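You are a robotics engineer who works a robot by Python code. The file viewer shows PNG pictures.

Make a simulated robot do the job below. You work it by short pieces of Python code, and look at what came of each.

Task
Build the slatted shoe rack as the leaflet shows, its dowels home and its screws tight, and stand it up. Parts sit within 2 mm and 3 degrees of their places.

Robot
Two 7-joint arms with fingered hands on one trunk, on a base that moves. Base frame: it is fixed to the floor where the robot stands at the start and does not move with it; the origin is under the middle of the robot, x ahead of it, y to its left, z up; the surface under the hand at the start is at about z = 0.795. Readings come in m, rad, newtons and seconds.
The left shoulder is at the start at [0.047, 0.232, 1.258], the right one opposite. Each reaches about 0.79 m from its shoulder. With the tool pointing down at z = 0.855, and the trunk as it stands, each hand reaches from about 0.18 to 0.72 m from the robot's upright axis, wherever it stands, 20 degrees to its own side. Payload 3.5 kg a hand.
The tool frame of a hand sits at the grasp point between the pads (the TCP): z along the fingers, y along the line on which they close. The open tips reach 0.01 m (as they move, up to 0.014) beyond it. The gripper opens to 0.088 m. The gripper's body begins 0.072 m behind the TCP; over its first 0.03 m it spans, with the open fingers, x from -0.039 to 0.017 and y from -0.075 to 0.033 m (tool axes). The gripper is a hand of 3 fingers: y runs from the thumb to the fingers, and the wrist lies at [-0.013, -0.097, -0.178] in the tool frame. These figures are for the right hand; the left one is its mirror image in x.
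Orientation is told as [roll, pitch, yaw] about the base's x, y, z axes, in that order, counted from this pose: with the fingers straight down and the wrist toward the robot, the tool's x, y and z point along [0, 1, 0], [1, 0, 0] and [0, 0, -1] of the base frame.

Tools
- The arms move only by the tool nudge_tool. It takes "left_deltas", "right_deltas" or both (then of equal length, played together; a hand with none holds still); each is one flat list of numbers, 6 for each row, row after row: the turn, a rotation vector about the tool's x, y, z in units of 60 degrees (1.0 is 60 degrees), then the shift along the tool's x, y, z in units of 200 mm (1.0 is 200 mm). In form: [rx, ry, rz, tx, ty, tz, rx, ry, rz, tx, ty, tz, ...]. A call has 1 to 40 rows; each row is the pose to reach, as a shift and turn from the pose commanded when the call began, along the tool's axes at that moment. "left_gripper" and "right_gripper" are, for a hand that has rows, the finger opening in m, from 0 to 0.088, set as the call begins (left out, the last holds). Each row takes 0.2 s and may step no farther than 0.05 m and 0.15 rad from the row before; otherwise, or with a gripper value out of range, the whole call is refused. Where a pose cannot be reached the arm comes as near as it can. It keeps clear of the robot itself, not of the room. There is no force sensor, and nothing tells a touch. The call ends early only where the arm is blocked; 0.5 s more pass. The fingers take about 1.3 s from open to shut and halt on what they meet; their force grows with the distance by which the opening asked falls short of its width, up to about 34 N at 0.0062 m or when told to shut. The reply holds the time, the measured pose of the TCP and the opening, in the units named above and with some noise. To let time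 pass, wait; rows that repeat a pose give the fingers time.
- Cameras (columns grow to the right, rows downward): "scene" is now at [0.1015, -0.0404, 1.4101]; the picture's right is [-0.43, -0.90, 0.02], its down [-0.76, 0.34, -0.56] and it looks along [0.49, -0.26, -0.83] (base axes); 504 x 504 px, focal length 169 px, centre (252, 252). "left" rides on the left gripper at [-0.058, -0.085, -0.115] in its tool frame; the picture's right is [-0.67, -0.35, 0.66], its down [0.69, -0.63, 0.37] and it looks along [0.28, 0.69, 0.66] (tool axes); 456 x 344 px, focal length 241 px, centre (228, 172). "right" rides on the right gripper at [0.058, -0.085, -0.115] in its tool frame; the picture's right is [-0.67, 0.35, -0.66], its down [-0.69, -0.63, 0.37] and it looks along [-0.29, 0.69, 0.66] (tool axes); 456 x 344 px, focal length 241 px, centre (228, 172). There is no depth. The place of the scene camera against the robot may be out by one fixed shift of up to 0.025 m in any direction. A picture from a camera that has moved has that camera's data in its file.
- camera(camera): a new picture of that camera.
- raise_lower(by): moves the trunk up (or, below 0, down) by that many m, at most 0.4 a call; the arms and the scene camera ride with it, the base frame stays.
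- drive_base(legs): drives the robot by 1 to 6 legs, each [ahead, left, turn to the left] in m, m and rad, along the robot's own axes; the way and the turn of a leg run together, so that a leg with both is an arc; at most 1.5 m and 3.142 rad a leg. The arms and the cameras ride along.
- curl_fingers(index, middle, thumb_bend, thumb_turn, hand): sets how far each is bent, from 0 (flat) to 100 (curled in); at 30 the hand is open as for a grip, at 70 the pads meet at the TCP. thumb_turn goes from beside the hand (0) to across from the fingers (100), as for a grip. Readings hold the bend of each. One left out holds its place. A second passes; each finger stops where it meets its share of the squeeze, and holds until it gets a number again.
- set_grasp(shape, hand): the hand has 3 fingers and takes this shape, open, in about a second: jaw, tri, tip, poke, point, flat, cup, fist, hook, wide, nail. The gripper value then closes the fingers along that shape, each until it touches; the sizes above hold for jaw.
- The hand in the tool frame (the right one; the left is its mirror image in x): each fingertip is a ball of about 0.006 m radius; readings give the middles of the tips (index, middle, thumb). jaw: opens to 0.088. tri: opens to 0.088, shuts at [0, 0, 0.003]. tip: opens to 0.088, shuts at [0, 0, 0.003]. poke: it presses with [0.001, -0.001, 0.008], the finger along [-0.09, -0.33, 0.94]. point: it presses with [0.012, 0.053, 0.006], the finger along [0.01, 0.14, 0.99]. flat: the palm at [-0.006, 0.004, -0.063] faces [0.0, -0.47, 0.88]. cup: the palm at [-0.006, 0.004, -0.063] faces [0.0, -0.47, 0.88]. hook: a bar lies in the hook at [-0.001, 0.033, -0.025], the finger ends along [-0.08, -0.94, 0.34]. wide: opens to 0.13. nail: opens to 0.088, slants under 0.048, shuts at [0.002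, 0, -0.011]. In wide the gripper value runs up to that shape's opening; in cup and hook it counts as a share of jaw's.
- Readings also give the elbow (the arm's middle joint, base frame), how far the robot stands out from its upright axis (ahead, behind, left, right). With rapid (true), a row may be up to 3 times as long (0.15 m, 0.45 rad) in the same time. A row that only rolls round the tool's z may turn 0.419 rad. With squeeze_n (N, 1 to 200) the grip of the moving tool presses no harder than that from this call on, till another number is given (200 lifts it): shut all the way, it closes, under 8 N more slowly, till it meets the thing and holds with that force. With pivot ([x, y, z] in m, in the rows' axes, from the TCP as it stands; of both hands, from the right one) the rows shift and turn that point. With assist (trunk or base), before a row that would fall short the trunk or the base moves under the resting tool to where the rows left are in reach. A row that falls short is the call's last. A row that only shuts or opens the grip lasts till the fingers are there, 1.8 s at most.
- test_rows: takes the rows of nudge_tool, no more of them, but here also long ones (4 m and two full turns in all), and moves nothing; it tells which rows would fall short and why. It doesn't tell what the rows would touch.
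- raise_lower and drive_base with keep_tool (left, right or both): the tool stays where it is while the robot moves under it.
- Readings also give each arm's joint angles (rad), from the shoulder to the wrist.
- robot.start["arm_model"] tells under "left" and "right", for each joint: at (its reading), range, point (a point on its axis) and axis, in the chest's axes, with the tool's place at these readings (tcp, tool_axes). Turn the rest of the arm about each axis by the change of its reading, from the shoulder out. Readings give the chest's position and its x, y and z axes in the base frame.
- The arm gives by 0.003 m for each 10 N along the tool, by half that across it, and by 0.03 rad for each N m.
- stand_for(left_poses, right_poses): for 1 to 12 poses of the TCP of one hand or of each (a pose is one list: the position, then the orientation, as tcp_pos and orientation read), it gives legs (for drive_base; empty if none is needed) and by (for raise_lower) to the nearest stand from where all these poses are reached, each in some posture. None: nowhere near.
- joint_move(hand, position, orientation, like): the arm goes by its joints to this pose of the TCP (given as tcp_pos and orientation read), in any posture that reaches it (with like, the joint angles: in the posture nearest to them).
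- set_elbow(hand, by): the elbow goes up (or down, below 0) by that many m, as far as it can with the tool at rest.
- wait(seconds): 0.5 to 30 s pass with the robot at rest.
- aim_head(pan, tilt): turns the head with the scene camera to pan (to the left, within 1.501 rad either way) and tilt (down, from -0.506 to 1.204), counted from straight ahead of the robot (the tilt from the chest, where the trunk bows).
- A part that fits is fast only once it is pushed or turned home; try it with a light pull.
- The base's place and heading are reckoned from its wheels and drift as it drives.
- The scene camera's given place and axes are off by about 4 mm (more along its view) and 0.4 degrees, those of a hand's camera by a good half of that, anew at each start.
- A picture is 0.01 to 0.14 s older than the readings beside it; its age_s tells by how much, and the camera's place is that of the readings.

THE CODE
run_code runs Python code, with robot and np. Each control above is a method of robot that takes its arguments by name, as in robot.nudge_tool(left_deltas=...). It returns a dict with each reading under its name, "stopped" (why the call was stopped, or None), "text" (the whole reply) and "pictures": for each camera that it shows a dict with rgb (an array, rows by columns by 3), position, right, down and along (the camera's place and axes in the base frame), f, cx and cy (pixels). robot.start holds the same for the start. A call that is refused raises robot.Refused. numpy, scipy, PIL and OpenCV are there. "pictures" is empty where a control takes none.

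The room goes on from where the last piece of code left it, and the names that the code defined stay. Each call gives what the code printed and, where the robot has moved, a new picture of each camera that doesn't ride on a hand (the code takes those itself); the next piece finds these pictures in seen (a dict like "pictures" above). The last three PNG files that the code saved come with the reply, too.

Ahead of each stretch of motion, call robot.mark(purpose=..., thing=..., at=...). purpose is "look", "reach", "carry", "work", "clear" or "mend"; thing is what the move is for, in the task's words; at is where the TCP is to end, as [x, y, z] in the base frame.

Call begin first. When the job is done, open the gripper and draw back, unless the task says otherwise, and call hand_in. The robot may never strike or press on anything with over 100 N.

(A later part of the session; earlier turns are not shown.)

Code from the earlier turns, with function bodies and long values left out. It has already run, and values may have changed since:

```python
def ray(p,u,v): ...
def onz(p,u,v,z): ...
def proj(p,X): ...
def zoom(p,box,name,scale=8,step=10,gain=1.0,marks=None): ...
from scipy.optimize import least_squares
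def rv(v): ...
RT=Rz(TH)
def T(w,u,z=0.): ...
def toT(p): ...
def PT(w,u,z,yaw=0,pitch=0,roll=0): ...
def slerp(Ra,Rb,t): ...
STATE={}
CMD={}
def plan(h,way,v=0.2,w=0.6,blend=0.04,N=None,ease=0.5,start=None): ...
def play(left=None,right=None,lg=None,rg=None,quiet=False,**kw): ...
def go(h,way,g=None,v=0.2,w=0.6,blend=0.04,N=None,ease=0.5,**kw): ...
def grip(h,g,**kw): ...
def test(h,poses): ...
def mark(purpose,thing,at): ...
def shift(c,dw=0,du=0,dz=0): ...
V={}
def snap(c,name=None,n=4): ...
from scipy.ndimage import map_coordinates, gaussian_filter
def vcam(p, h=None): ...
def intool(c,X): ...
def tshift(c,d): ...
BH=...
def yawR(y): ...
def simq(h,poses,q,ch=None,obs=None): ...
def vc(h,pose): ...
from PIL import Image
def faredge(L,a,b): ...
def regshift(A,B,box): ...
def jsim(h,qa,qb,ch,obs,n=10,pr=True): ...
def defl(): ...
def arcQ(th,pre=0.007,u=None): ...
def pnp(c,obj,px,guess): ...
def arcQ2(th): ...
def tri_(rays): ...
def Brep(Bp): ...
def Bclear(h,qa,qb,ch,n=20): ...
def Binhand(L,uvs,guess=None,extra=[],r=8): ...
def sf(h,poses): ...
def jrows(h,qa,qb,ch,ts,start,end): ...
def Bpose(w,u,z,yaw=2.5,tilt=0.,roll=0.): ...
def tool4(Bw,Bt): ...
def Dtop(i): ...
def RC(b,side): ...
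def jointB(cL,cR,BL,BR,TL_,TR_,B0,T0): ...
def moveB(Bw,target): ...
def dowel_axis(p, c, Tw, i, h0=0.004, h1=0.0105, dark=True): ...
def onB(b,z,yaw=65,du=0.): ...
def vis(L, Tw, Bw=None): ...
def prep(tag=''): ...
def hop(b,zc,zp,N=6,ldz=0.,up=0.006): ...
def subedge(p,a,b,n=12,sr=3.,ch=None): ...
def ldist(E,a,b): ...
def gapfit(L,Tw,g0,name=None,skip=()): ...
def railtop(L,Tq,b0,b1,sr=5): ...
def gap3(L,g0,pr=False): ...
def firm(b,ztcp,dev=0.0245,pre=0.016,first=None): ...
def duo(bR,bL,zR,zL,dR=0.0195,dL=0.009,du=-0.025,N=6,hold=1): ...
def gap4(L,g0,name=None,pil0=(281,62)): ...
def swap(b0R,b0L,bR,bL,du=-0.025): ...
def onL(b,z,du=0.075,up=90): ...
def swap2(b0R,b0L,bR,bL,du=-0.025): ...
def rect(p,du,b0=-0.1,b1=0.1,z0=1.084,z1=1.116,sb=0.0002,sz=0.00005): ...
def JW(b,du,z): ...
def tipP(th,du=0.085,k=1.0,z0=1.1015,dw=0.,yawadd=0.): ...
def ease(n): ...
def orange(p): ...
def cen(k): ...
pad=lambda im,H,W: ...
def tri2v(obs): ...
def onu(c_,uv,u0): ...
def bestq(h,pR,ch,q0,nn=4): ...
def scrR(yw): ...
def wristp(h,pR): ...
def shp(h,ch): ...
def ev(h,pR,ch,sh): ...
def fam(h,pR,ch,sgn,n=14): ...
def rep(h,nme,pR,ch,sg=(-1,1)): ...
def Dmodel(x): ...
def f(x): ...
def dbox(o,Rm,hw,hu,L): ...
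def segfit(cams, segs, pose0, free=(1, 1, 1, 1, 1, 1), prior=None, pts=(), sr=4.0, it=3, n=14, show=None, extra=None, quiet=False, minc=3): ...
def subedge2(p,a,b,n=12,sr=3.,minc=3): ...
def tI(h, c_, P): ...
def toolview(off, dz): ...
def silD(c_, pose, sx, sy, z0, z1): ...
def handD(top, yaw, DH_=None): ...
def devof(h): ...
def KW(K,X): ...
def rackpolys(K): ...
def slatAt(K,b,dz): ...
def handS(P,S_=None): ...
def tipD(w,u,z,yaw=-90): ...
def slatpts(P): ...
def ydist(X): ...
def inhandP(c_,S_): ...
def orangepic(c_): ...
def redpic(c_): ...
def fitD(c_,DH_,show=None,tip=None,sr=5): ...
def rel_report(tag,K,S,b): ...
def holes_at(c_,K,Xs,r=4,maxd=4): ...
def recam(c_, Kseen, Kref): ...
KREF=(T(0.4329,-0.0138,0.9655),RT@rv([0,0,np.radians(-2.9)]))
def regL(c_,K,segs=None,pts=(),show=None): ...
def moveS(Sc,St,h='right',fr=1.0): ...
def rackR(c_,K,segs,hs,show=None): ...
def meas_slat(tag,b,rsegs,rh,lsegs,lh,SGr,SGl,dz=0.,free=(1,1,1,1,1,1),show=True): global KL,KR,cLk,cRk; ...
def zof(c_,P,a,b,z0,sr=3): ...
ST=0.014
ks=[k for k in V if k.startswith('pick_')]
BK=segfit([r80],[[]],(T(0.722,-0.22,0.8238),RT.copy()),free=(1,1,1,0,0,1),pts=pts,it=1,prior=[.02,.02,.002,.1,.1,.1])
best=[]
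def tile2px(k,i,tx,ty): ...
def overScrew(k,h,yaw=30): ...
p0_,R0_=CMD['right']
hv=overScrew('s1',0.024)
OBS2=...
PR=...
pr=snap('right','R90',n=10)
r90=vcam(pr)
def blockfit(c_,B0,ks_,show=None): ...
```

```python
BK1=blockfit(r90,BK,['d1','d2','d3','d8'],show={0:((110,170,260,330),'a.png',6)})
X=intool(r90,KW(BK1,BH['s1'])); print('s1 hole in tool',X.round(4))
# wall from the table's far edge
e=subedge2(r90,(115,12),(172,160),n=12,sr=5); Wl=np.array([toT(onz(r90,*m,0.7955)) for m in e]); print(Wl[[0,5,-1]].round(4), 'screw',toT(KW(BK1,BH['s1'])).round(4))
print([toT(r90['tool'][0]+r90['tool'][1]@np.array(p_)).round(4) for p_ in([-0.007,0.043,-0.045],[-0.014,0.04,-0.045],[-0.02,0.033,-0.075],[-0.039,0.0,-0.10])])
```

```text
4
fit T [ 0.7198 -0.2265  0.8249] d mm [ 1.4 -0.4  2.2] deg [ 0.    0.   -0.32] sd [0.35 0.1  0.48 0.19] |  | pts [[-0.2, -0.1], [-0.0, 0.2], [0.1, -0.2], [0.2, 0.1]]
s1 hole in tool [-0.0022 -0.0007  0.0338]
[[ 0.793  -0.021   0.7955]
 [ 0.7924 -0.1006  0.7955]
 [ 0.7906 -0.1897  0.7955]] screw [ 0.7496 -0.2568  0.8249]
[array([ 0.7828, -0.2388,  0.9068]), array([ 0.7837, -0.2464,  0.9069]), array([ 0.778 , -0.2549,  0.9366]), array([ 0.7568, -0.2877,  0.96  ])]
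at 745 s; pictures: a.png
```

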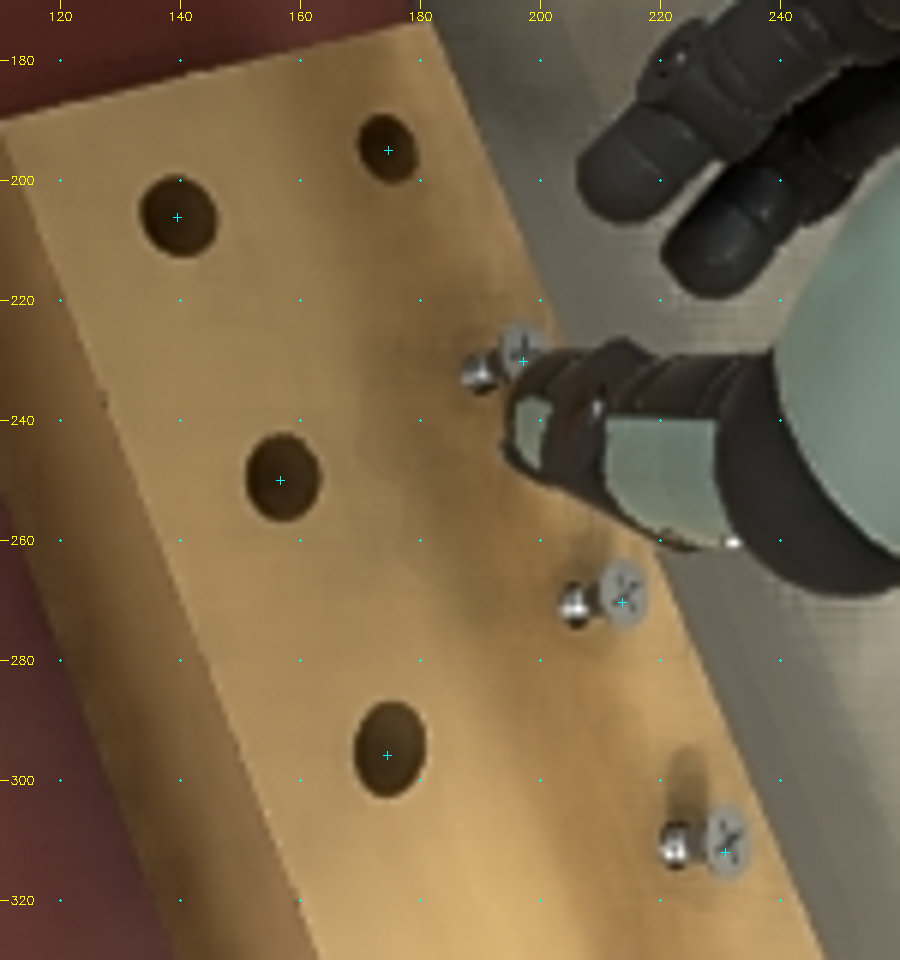

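```python
LIB9='''
def circpts(c_,C,Rm,r,angs,sr=2.5,minc=3):
    g=np.asarray(c_['rgb'],float); s=np.arange(-sr,sr+0.01,0.1); out=[]
    for a in np.radians(angs):
        m,m2=proj(c_,[C+Rm@np.array([r*np.cos(a),r*np.sin(a),0]),C+Rm@np.array([r*np.cos(a+0.01),r*np.sin(a+0.01),0])]); d=(m2-m)/np.linalg.norm(m2-m); nn=np.array([-d[1],d[0]])
        if not(3<m[0]<g.shape[1]-3 and 3<m[1]<g.shape[0]-3): continue
        pr=np.array([map_coordinates(g[...,c],[m[1]+s*nn[1]-0.5,m[0]+s*nn[0]-0.5],order=1,mode='nearest') for c in range(3)])
        gr=np.linalg.norm(np.gradient(gaussian_filter(pr,(0,5)),axis=1),axis=0)*10; k=np.argmax(gr)
        if 2<k<len(s)-3 and gr[k]>minc: out.append(m+s[k]*nn)
    return np.array(out).reshape(-1,2)
def circpoly(c_,C,Rm,r,n=48): a=np.linspace(0,2*np.pi,n+1); return proj(c_,C+np.c_[r*np.cos(a),r*np.sin(a),0*a]@Rm.T)
def sdist(P,E):
    A_=P[:-1][None]; B_=P[1:][None]; X=E[:,None]; d=B_-A_; t=np.clip(((X-A_)*d).sum(2)/(d*d).sum(2),0,1); D=np.linalg.norm(X-A_-t[...,None]*d,axis=2); i=D.argmin(1)
    return D.min(1)*np.sign(np.linalg.norm(E-P[:-1].mean(0),axis=1)-np.linalg.norm((A_+t[...,None]*d)[np.arange(len(E)),i]-P[:-1].mean(0),axis=1))
def circle(c_,C,r,Rm=None,angs=None,sr=3.,freer=True,it=3,minc=3):
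    # centre of a circle in the plane through C; returns centre, radius, edge points
    Rm=RT if Rm is None else Rm; angs=np.arange(0,360,15) if angs is None else angs; C=np.array(C,float); r0=r
    for k in range(it):
        E=circpts(c_,C,Rm,r,angs,sr=sr if k==0 else 1.6,minc=minc)
        if len(E)<4: return C,r,E
        s=least_squares(lambda x:np.r_[sdist(circpoly(c_,C+Rm@[x[0],x[1],0],Rm,r+x[2]),E)/0.25,(r+x[2]-r0)/(0.0005 if freer else 0.00003)],np.zeros(3),x_scale=0.001,loss='soft_l1',diff_step=None)
        C=C+Rm@[s.x[0],s.x[1],0]; r=r+s.x[2]
    return C,r,E
def blockfit(c_,B0,ks_,show=None):
    pts=holes_at(c_,B0,[BH[k] for k in ks_],r=7,maxd=10)
    B=segfit([c_],[[]],B0,free=(1,1,1,0,0,1),pts=pts,it=1,prior=[.005,.005,.002,.1,.1,.01],quiet=True); pts=[]; rs=[]
    for k in ks_:
        uv=proj(c_,KW(B,BH[k]))
        if not(10<uv[0]<446 and 10<uv[1]<334): continue
        C,r,E=circle(c_,KW(B,BH[k]),0.0045); pts.append((0,BH[k],proj(c_,C),0.15)); rs.append(round(r*1e3,2))
    print('radii',rs)
    return segfit([c_],[[]],B,free=(1,1,1,0,0,1),pts=pts,it=1,prior=[.005,.005,.002,.1,.1,.01],show=show,extra=[BH[k]+[0,0,0.0082] for k in('s1','s2','s3','s4','s5','s6')])
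'''
exec(LIB9)
BK1=blockfit(r90,BK1,['d1','d2','d3','d8'],show={0:((110,170,260,330),'a.png',6)})
for k,angs in(('s2',np.arange(-100,101,15)),('s3',np.arange(-100,101,15)),('s1',np.arange(0,150,12))):
    C,r,E=circle(r90,KW(BK1,BH[k]+[0,0,0.0082]),0.0037,angs=angs,sr=2); print(k,(toT(C-KW(BK1,BH[k]))*1e3).round(2),round(r*1e3,2),len(E))
print('s1 hole in tool',intool(r90,KW(BK1,BH['s1'])).round(4))
```

```text
radii [np.float64(4.45), np.float64(4.47), np.float64(4.45), np.float64(4.43)]
fit T [ 0.7207 -0.2265  0.824 ] d mm [ 0.9 -0.  -1. ] deg [0.   0.   0.38] sd [0.18 0.05 0.26 0.11] |  | pts [[0.0, -0.0], [-0.0, 0.0], [-0.0, -0.0], [0.0, -0.0]]
s2 [0.48 0.2  8.2 ] 3.91 14
s3 [0.27 0.62 8.2 ] 3.41 14
s1 [-0.04  2.71  8.2 ] 1.56 13
s1 hole in tool [-0.0025  0.0002  0.0347]
at 745 s; pictures: a.png
```

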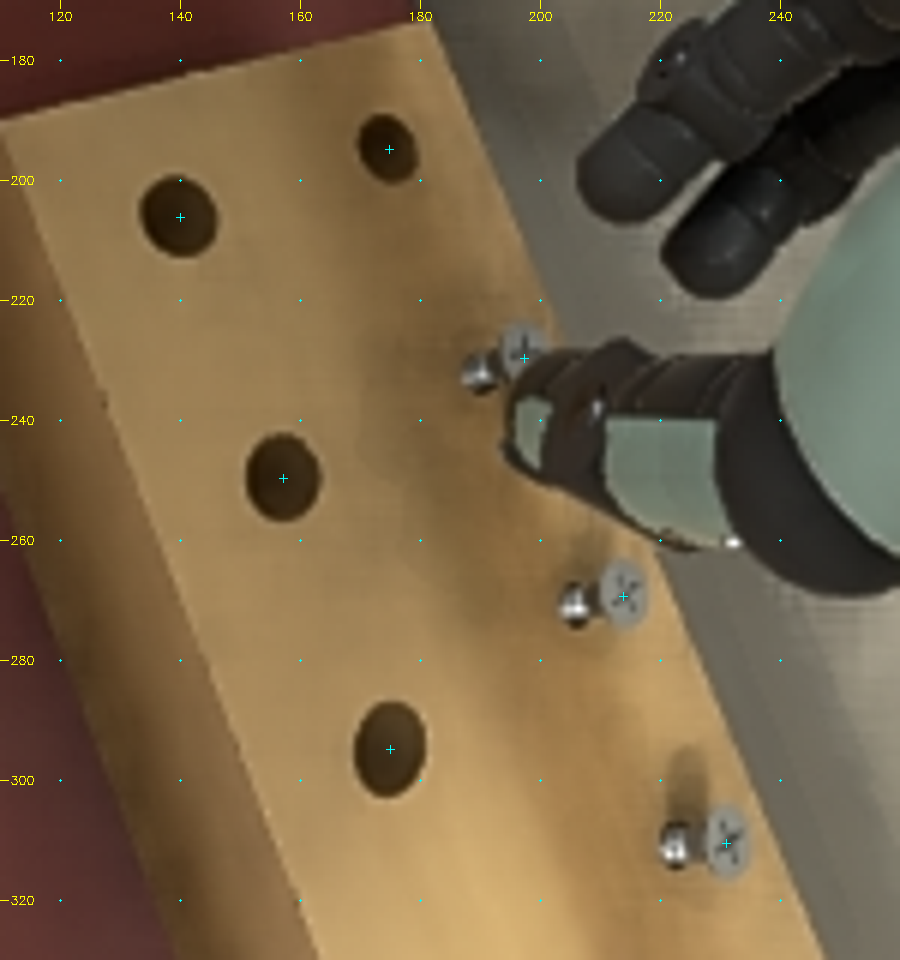

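```python
BK=BK1
Hd=onz(r90,197.2,228.2,KW(BK,[0,0,0.0082])[2]); print(toT(Hd),toT(KW(BK,BH['s1'])))
Gp=KW(BK,BH['s1'])+(Hd-KW(BK,BH['s1']))*(6.0/8.2)
d=intool(r90,Gp)-[0.0002,0,0.003]; print(d)
c0=CMD['right']; mark('reach','first screw',tshift(c0,d)[0])
go('right',[tshift(c0,[d[0],d[1],d[2]-0.013]),tshift(c0,d)],v=0.04,blend=0.004)
pr=snap('right','R91',n=10); r91=vcam(pr)
BK1=blockfit(r91,BK,['d1','d2','d3','d8'])
print('s1 hole in tool',intool(r91,KW(BK1,BH['s1'])).round(4),STATE['right_fingertips'])
zoom(pr,(185,180,265,260),'a.png',scale=12,gain=1.7,marks=[proj(r91,KW(BK1,BH['s1']+[0,0,0.0082])),proj(r91,KW(BK1,BH['s1']))])
```

```text
[ 0.75108761 -0.2556244   0.83223188] [ 0.7506563  -0.25657982  0.82403188]
[-0.00255906  0.00128025  0.02578563]
right t=746.8 T [ 0.7503 -0.2554  0.834 ] rpy [-2.5 -4.2 30.1] dev mm [-0.6  2.4  3.8] deg [-0.09  0.12 -0.03] grip 0.0155 elb [ 0.42 -0.47  1.07] q [ 1.32  0.7  -1.21  0.96  1.4  -0.77  0.47] 
radii [np.float64(4.43), np.float64(4.4), np.float64(4.41), np.float64(4.35)]
fit T [ 0.7207 -0.2263  0.8228] d mm [ 2.7 -0.2 -2.2] deg [0.   0.   0.27] sd [0.16 0.05 0.2  0.11] |  | pts [[-0.0, 0.0], [-0.0, 0.0], [-0.0, -0.0], [0.1, -0.0]]
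s1 hole in tool [-0.0005 -0.0009  0.0112] [[0.0077, 0.0139, 0.0041], [-0.0073, 0.0137, 0.0034], [0.0, -0.013, 0.0026]]
at 747 s; pictures: scene, a.png
```

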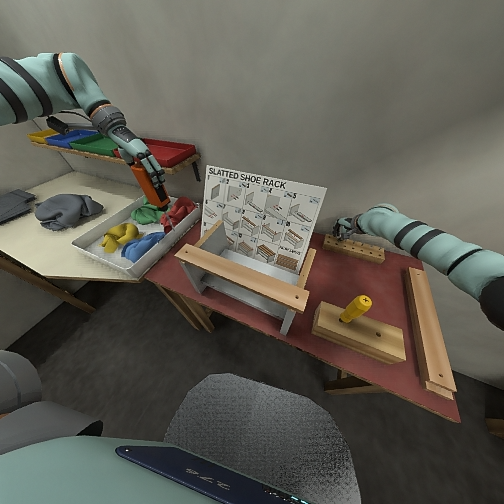

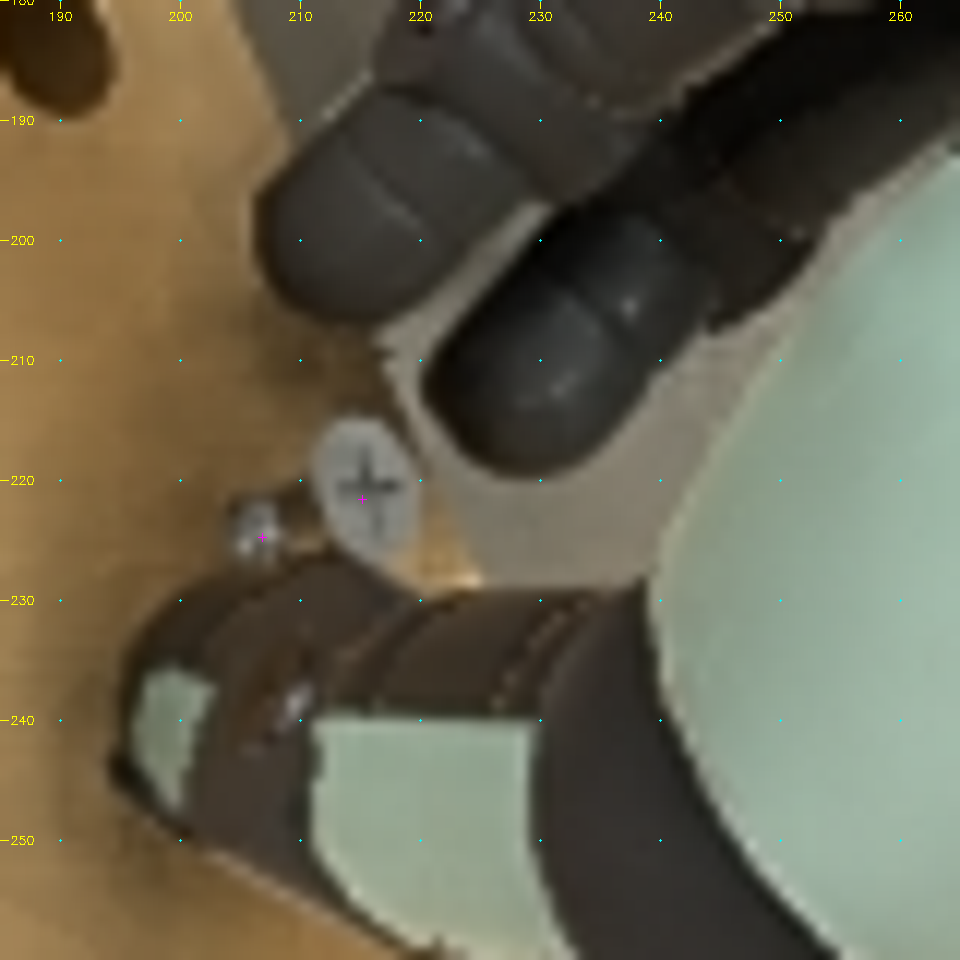

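```python
c0=CMD['right']; go('right',[shift(c0,dz=-0.002)],N=2)
pr=snap('right','R92',n=10); r92=vcam(pr)
BK1=blockfit(r92,BK1,['d1','d2','d3','d8'])
print('s1 hole in tool',intool(r92,KW(BK1,BH['s1'])).round(4),STATE['right_fingertips'])
zoom(pr,(185,180,265,260),'a.png',scale=12,gain=1.7,marks=[proj(r92,KW(BK1,BH['s1']+[0,0,0.0082])),proj(r92,KW(BK1,BH['s1']))])
```

```text
right t=747.2 T [ 0.7501 -0.2555  0.8337] rpy [-2.7 -4.2 30. ] dev mm [-0.8  2.4  5.5] deg [-0.24  0.03 -0.1 ] grip 0.0172 elb [ 0.42 -0.47  1.07] q [ 1.32  0.7  -1.21  0.96  1.39 -0.77  0.47] 
radii [np.float64(4.44), np.float64(4.43), np.float64(4.44), np.float64(4.38)]
fit T [ 0.7204 -0.2265  0.8228] d mm [ 2.4 -0.2 -1.9] deg [0.   0.   0.32] sd [0.16 0.05 0.21 0.11] |  | pts [[-0.0, 0.0], [0.0, 0.0], [-0.1, -0.0], [0.1, -0.1]]
s1 hole in tool [-0.0005 -0.001   0.0109] [[0.0077, 0.0139, 0.0041], [-0.0073, 0.0137, 0.0034], [0.0, -0.013, 0.0026]]
at 747 s; pictures: scene, a.png
```

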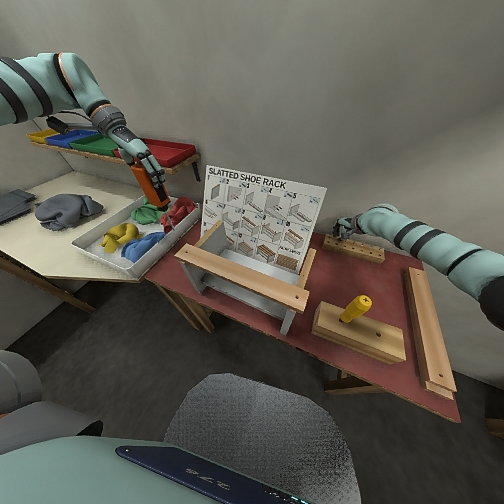

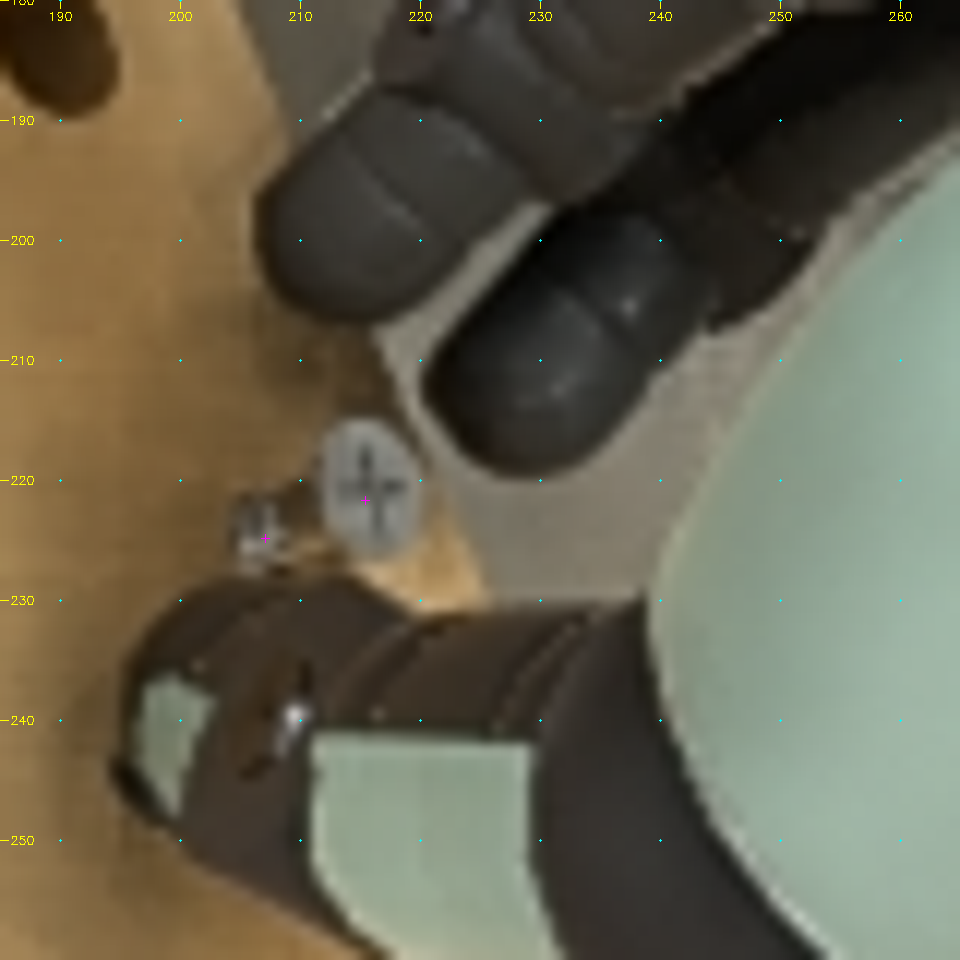

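```python
c0=CMD['right']; c1=shift(c0,dz=0.0018)
play(right=[c1]*2,quiet=True)
grip('right',0.001,squeeze_n=2); print(STATE['right_fingertips'])
pr=snap('right','R93',n=8); a=zoom(pr,(185,185,255,250),None,scale=10,gain=1.8)
mark('carry','first screw',KW(KREF,[-0.068,0.149,0.05]))
go('right',[shift(CMD['right'],dz=0.011)],v=0.03); print(STATE['right_fingertips'])
pr=snap('right','R94',n=8); b=zoom(pr,(185,185,255,250),None,scale=10,gain=1.8)
Image.fromarray(np.hstack([a,b])).save('a.png')
```

```text
right t=748.9 T [ 0.7501 -0.2555  0.8344] rpy [-2.6 -4.1 30.1] dev mm [-0.8  2.4  4.4] deg [-0.17  0.14 -0.04] grip 0.0 elb [ 0.42 -0.47  1.07] q [ 1.32  0.7  -1.21  0.96  1.4  -0.77  0.47] 
[[0.0071, 0.0032, 0.0037], [-0.0073, 0.0052, 0.003], [0.0008, -0.0088, 0.0032]]
right t=750.7 T [ 0.7514 -0.2546  0.8423] rpy [-2.7 -4.2 29.9] dev mm [0.5 3.2 1.3] deg [-0.21 -0.02 -0.16] grip 0.0 elb [ 0.42 -0.47  1.07] q [ 1.32  0.72 -1.21  0.99  1.39 -0.79  0.49] 
[[0.0077, 0.0016, 0.0042], [-0.0064, 0.0059, 0.0029], [-0.0003, -0.0081, 0.0026]]
at 751 s; pictures: scene, a.png
```

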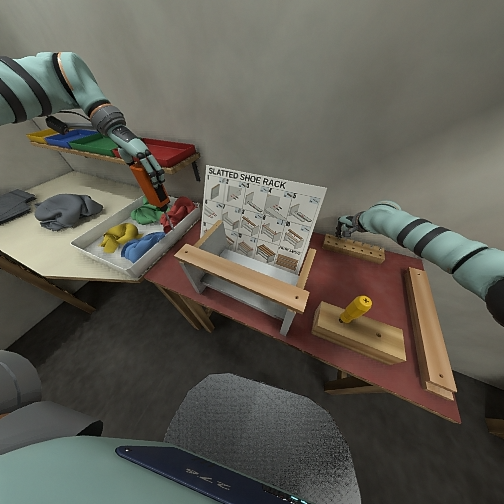

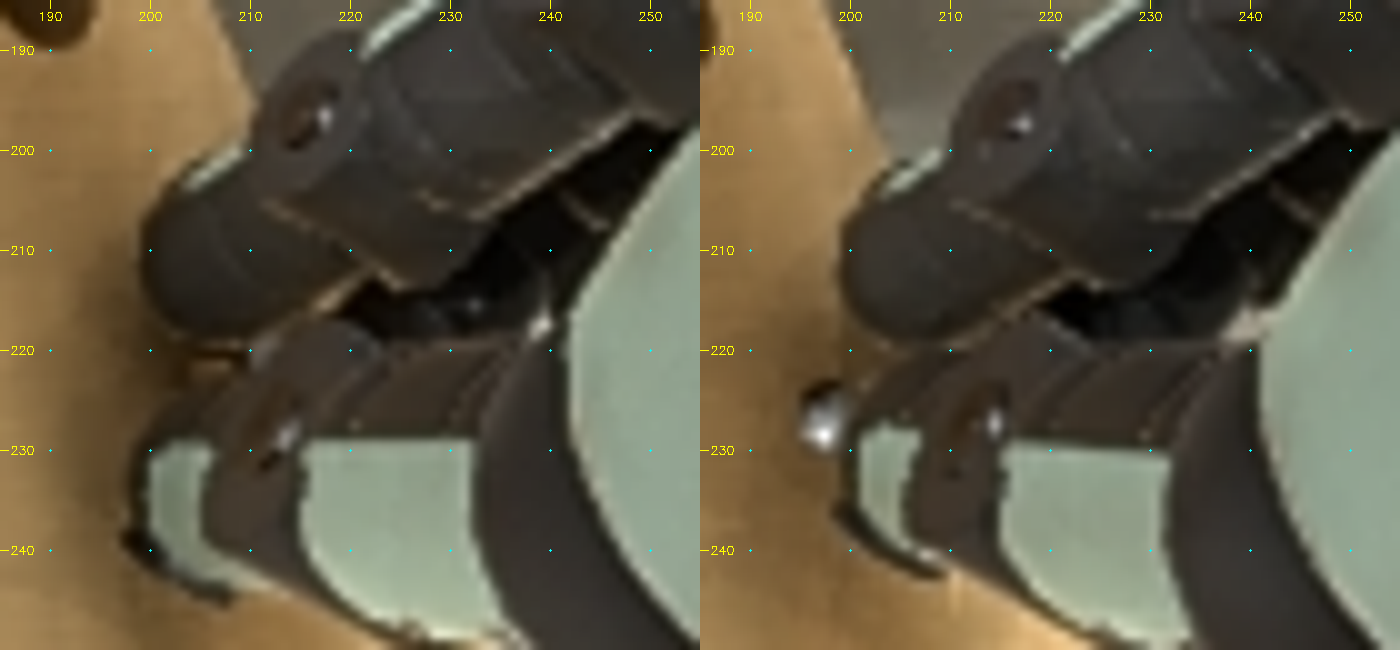

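```python
go('right',[shift(CMD['right'],dz=0.009)],v=0.03); print(STATE['right_fingertips'])
pr=snap('right','R95',n=8); r95=vcam(pr); zoom(pr,(170,190,245,255),'a.png',scale=14,gain=1.8)
```

```text
right t=751.8 T [ 0.7492 -0.2546  0.8508] rpy [-2.7 -4.2 29.9] dev mm [-1.7  3.2  0.8] deg [-0.21 -0.02 -0.16] grip 0.0 elb [ 0.42 -0.47  1.08] q [ 1.33  0.74 -1.2   1.01  1.4  -0.81  0.51] 
[[0.0077, 0.0016, 0.0042], [-0.0064, 0.0059, 0.0029], [-0.0003, -0.0081, 0.0026]]
at 752 s; pictures: scene, a.png
```

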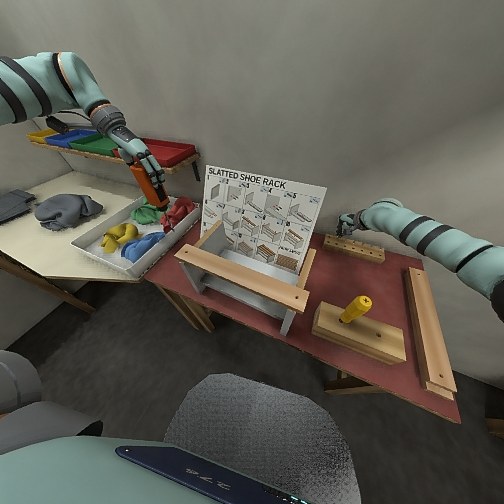

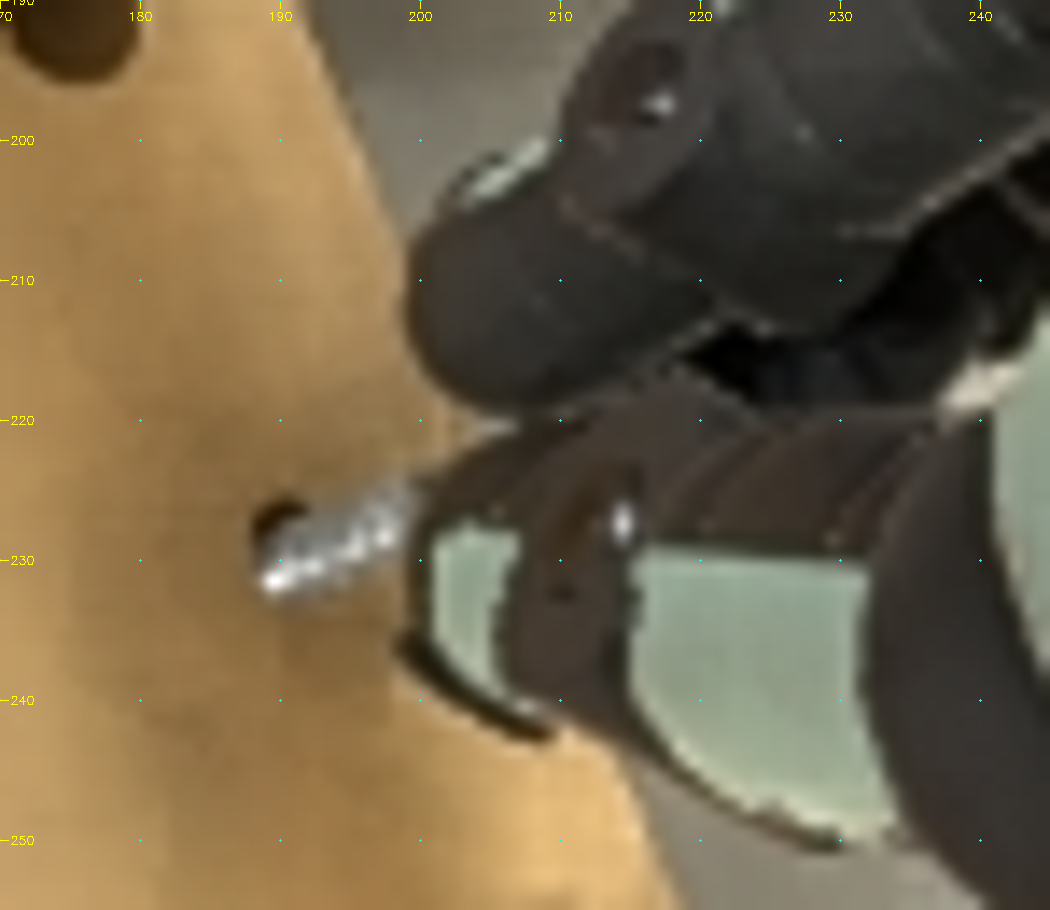

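```python
c0=CMD['right']; go('right',[(c0[0]+T(0.001,0,0.016),c0[1])],v=0.04); print(STATE['right_fingertips'])
pr=snap('right','R96',n=10); r96=vcam(pr); zoom(pr,(160,195,230,255),'a.png',scale=15,gain=1.8)
```

```text
right t=753.2 T [ 0.7508 -0.2563  0.8672] rpy [-2.7 -4.2 29.9] dev mm [-1.   1.5  1.2] deg [-0.21 -0.02 -0.16] grip 0.0 elb [ 0.42 -0.48  1.09] q [ 1.35  0.76 -1.19  1.03  1.42 -0.85  0.52] 
[[0.0067, 0.0007, 0.0034], [-0.0064, 0.0059, 0.0029], [0.0001, -0.0073, 0.0017]]
at 753 s; pictures: scene, a.png
```

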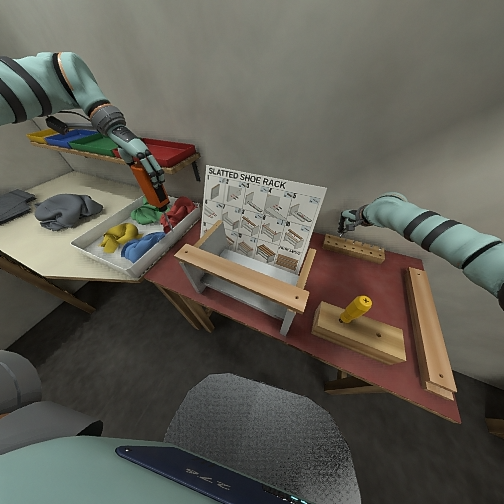

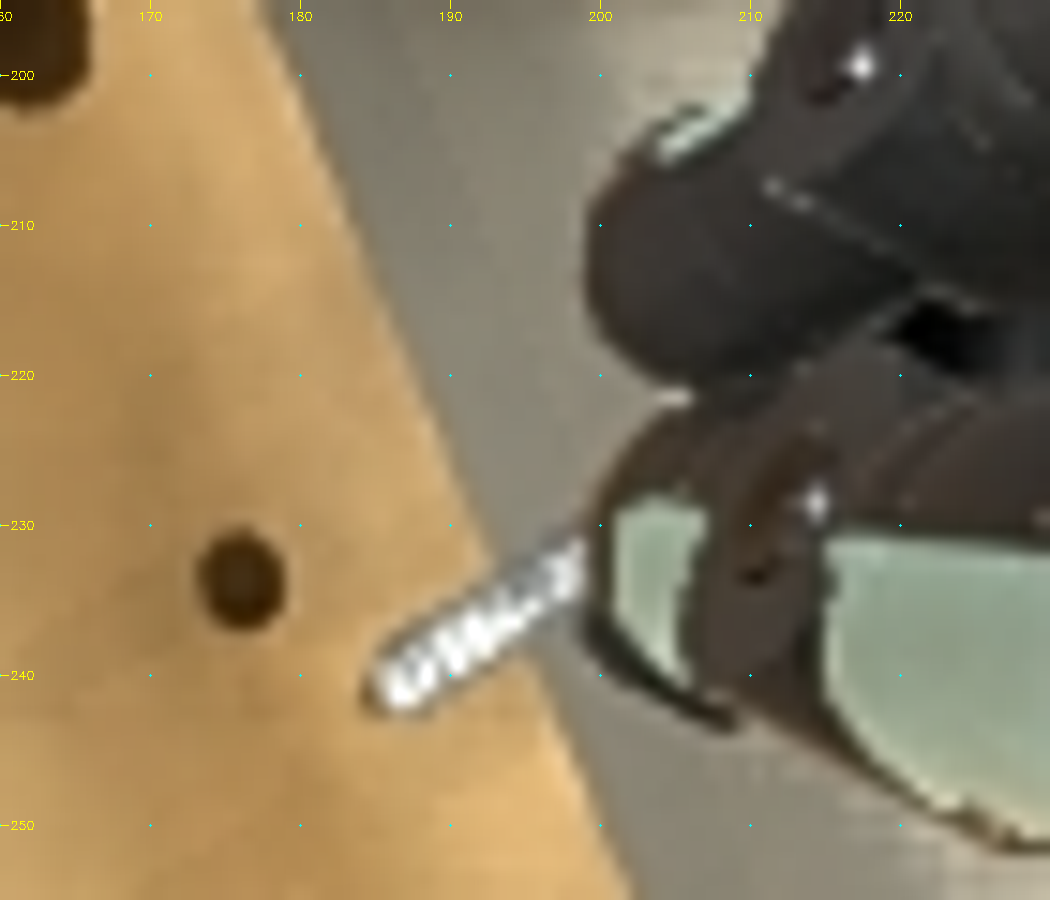

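```python
c0=CMD['right']; go('right',[(T(0.665,-0.258,0.885),c0[1])],v=0.14); print(STATE['right_fingertips'])
pr=snap('right','R97',n=10); r97=vcam(pr); zoom(pr,(160,195,240,275),'a.png',scale=13,gain=1.8)
```

```text
right t=754.9 T [ 0.6652 -0.2568  0.8861] rpy [-2.7 -4.2 29.9] dev mm [0.2 1.2 1.1] deg [-0.21 -0.02 -0.16] grip 0.0 elb [ 0.4  -0.54  1.11] q [ 1.32  1.   -1.24  1.6   1.22 -0.98  1.  ] 
[[0.0067, 0.0007, 0.0034], [-0.0064, 0.0059, 0.0029], [0.0001, -0.0073, 0.0017]]
at 755 s; pictures: scene, a.png
```

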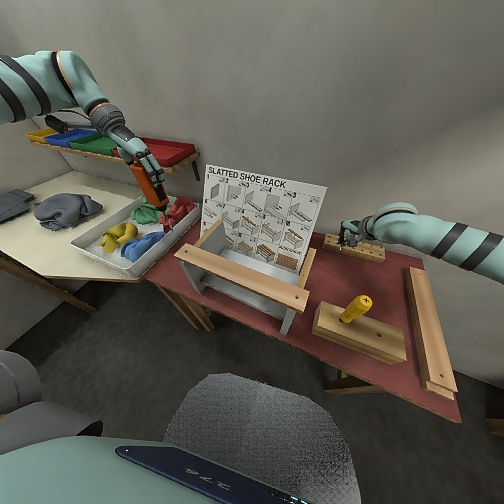

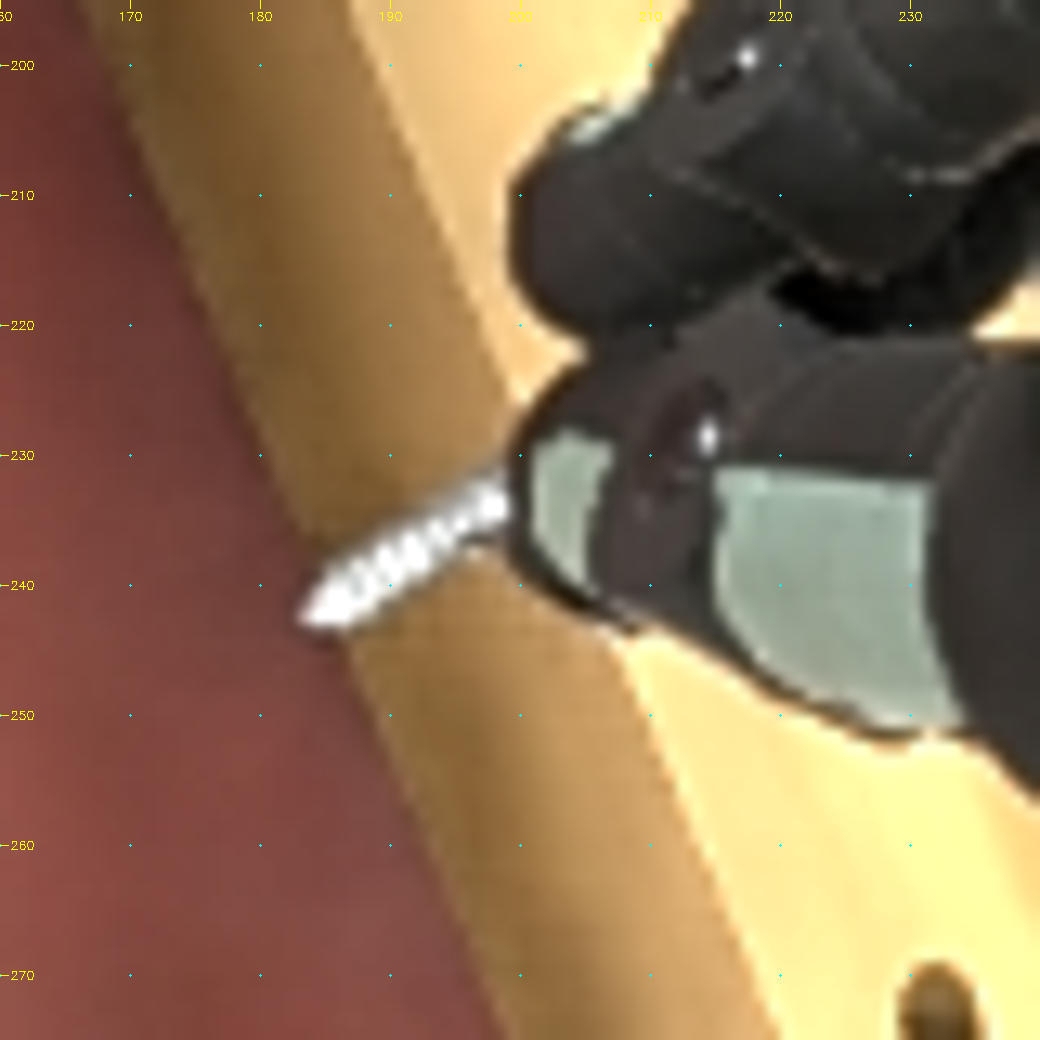

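```python
cT_=vc('right',(np.zeros(3),np.eye(3)))
def ontoSphere(uv,Cc,L):
    o,d=ray(cT_,*uv); b=d@(Cc-o); disc=b*b-((Cc-o)@(Cc-o)-L*L); return [o+d*(b+s*np.sqrt(max(disc,0))) for s in(1,-1)],disc
hd0=np.array([-0.002,-0.001,0.0028]); print(proj(cT_,hd0))
for L_ in(0.028,0.030,0.032,0.035):
    X,disc=ontoSphere((182.5,242.7),hd0,L_); print(L_,[((x-hd0)/L_).round(2) for x in X])
print('vertical in tool',(r97['tool'][1].T@[0,0,-1]).round(3))
print(proj(cT_,[hd0+np.array([-0.044,-0.075,0.996])*L_ for L_ in(0.025,0.03,0.035)]))
ps=snap('scene','S97',n=10); zoom(ps,(325,215,375,265),'a.png',scale=16,gain=1.3)
```

```text
[216.14450156 223.43837562]
0.028 [array([ 0.13, -0.44,  0.89]), array([ 0.48, -0.88,  0.02])]
0.03 [array([ 0.08, -0.36,  0.93]), array([ 0.49, -0.87, -0.09])]
0.032 [array([ 0.04, -0.3 ,  0.95]), array([ 0.49, -0.86, -0.16])]
0.035 [array([-0.01, -0.22,  0.97]), array([ 0.49, -0.83, -0.25])]
vertical in tool [ 0.047 -0.074  0.996]
[[194.30289994 234.28682049]
 [190.39988314 236.22539914]
 [186.63302919 238.09634744]]
at 755 s; pictures: a.png
```

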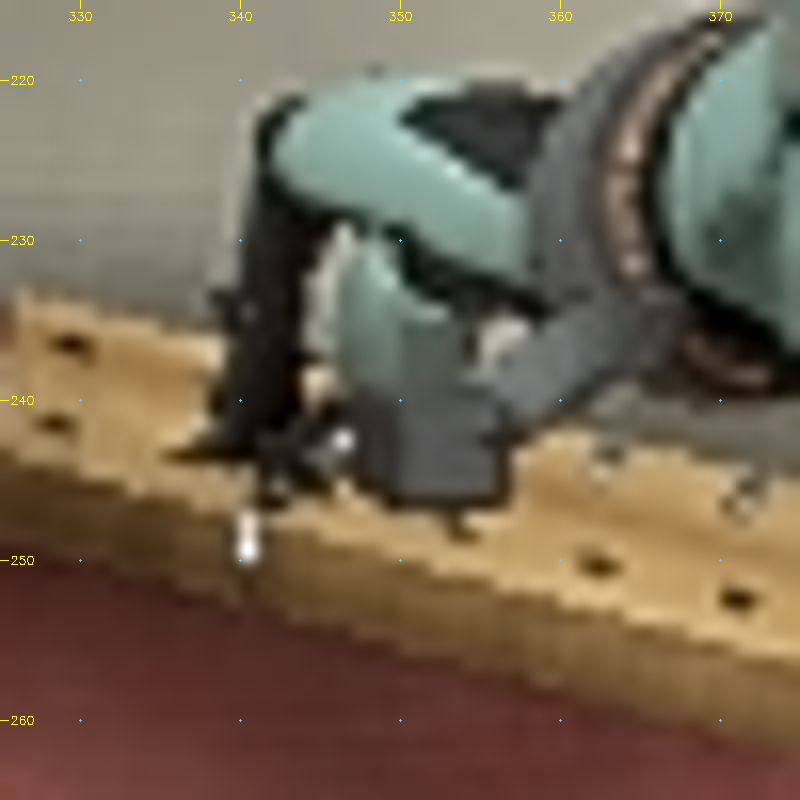

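```python
SCL=0.035
def screwHand(tipW,yaw,dirT,tipT):
    R0=yawR(yaw); d=R0@dirT; ax=np.cross(d,[0,0,-1.]); s=np.linalg.norm(ax); Rm=(rv(ax/s*np.arcsin(s)) if s>1e-6 else np.eye(3))@R0
    return (tipW-Rm@tipT,Rm)
dirT=np.array([-0.005,-0.22,0.975]); dirT/=np.linalg.norm(dirT); tipT=hd0+dirT*SCL
HA1=KW(KREF,[-0.068+0.0004,0.149-0.0005,ST])
hv=screwHand(HA1+[0,0,0.014]-T(0,0.002,0.001),60,dirT,tipT); print(toT(hv[0]))
PR=plan('right',[(T(0.575,-0.25,1.02),scrR(35)),(T(0.44,-0.11,1.065),slerp(scrR(45),hv[1],0.4)),(hv[0]+T(0.005,-0.03,0.025),hv[1]),hv],v=0.22,blend=0.04)
print(len(PR),simq('right',PR,np.array(STATE['right_joint angles']),obs=OBS2))
r=test('right',PR)
if 'every row' in r['text']:
    mark('carry','first screw',hv[0]); play(right=PR); print(STATE['right_fingertips'])
    pr=snap('right','R98',n=10); pl=snap('left','L98',n=10); r98=vcam(pr); l98=vcam(pl)
    Image.fromarray(np.clip(pr['rgb']*1.2,0,255).astype(np.uint8)).resize((1368,1032),Image.BICUBIC).save('r.png')
    zoom(pl,(255,50,345,145),'l.png',scale=11,gain=1.5)
```

```text
[0.37135924 0.13723271 1.03046141]
17 (array([ 1.86416025,  0.16061055, -1.25277652,  1.58762396,  1.25871137,
       -1.28961593,  1.48178825]), {'e': 0.0, 'm': 0.304, 'yellow': 0.098, 'A': 0.049, 'B': 0.06, 'leaf': 0.066, 'body': 0.133}, array([ 0.4 , -0.26,  1.18]))
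every row is in reach
right fingertips at the last pose, as now bent (base frame): [[0.391, 0.032, 1.027], [0.404, 0.025, 1.028], [0.389, 0.021, 1.026]]
right t=759.2 T [0.3702 0.1396 1.0305] rpy [  0.3 -12.4  60. ] dev mm [-1.2  2.4  0. ] deg [-0.3   0.16  0.  ] grip 0.0 elb [ 0.4  -0.26  1.18] q [ 1.87  0.15 -1.25  1.58  1.26 -1.29  1.48] 
[[0.0067, 0.0007, 0.0034], [-0.0064, 0.0059, 0.0029], [0.0001, -0.0073, 0.0017]]
at 759 s; pictures: scene, r.png, l.png
```

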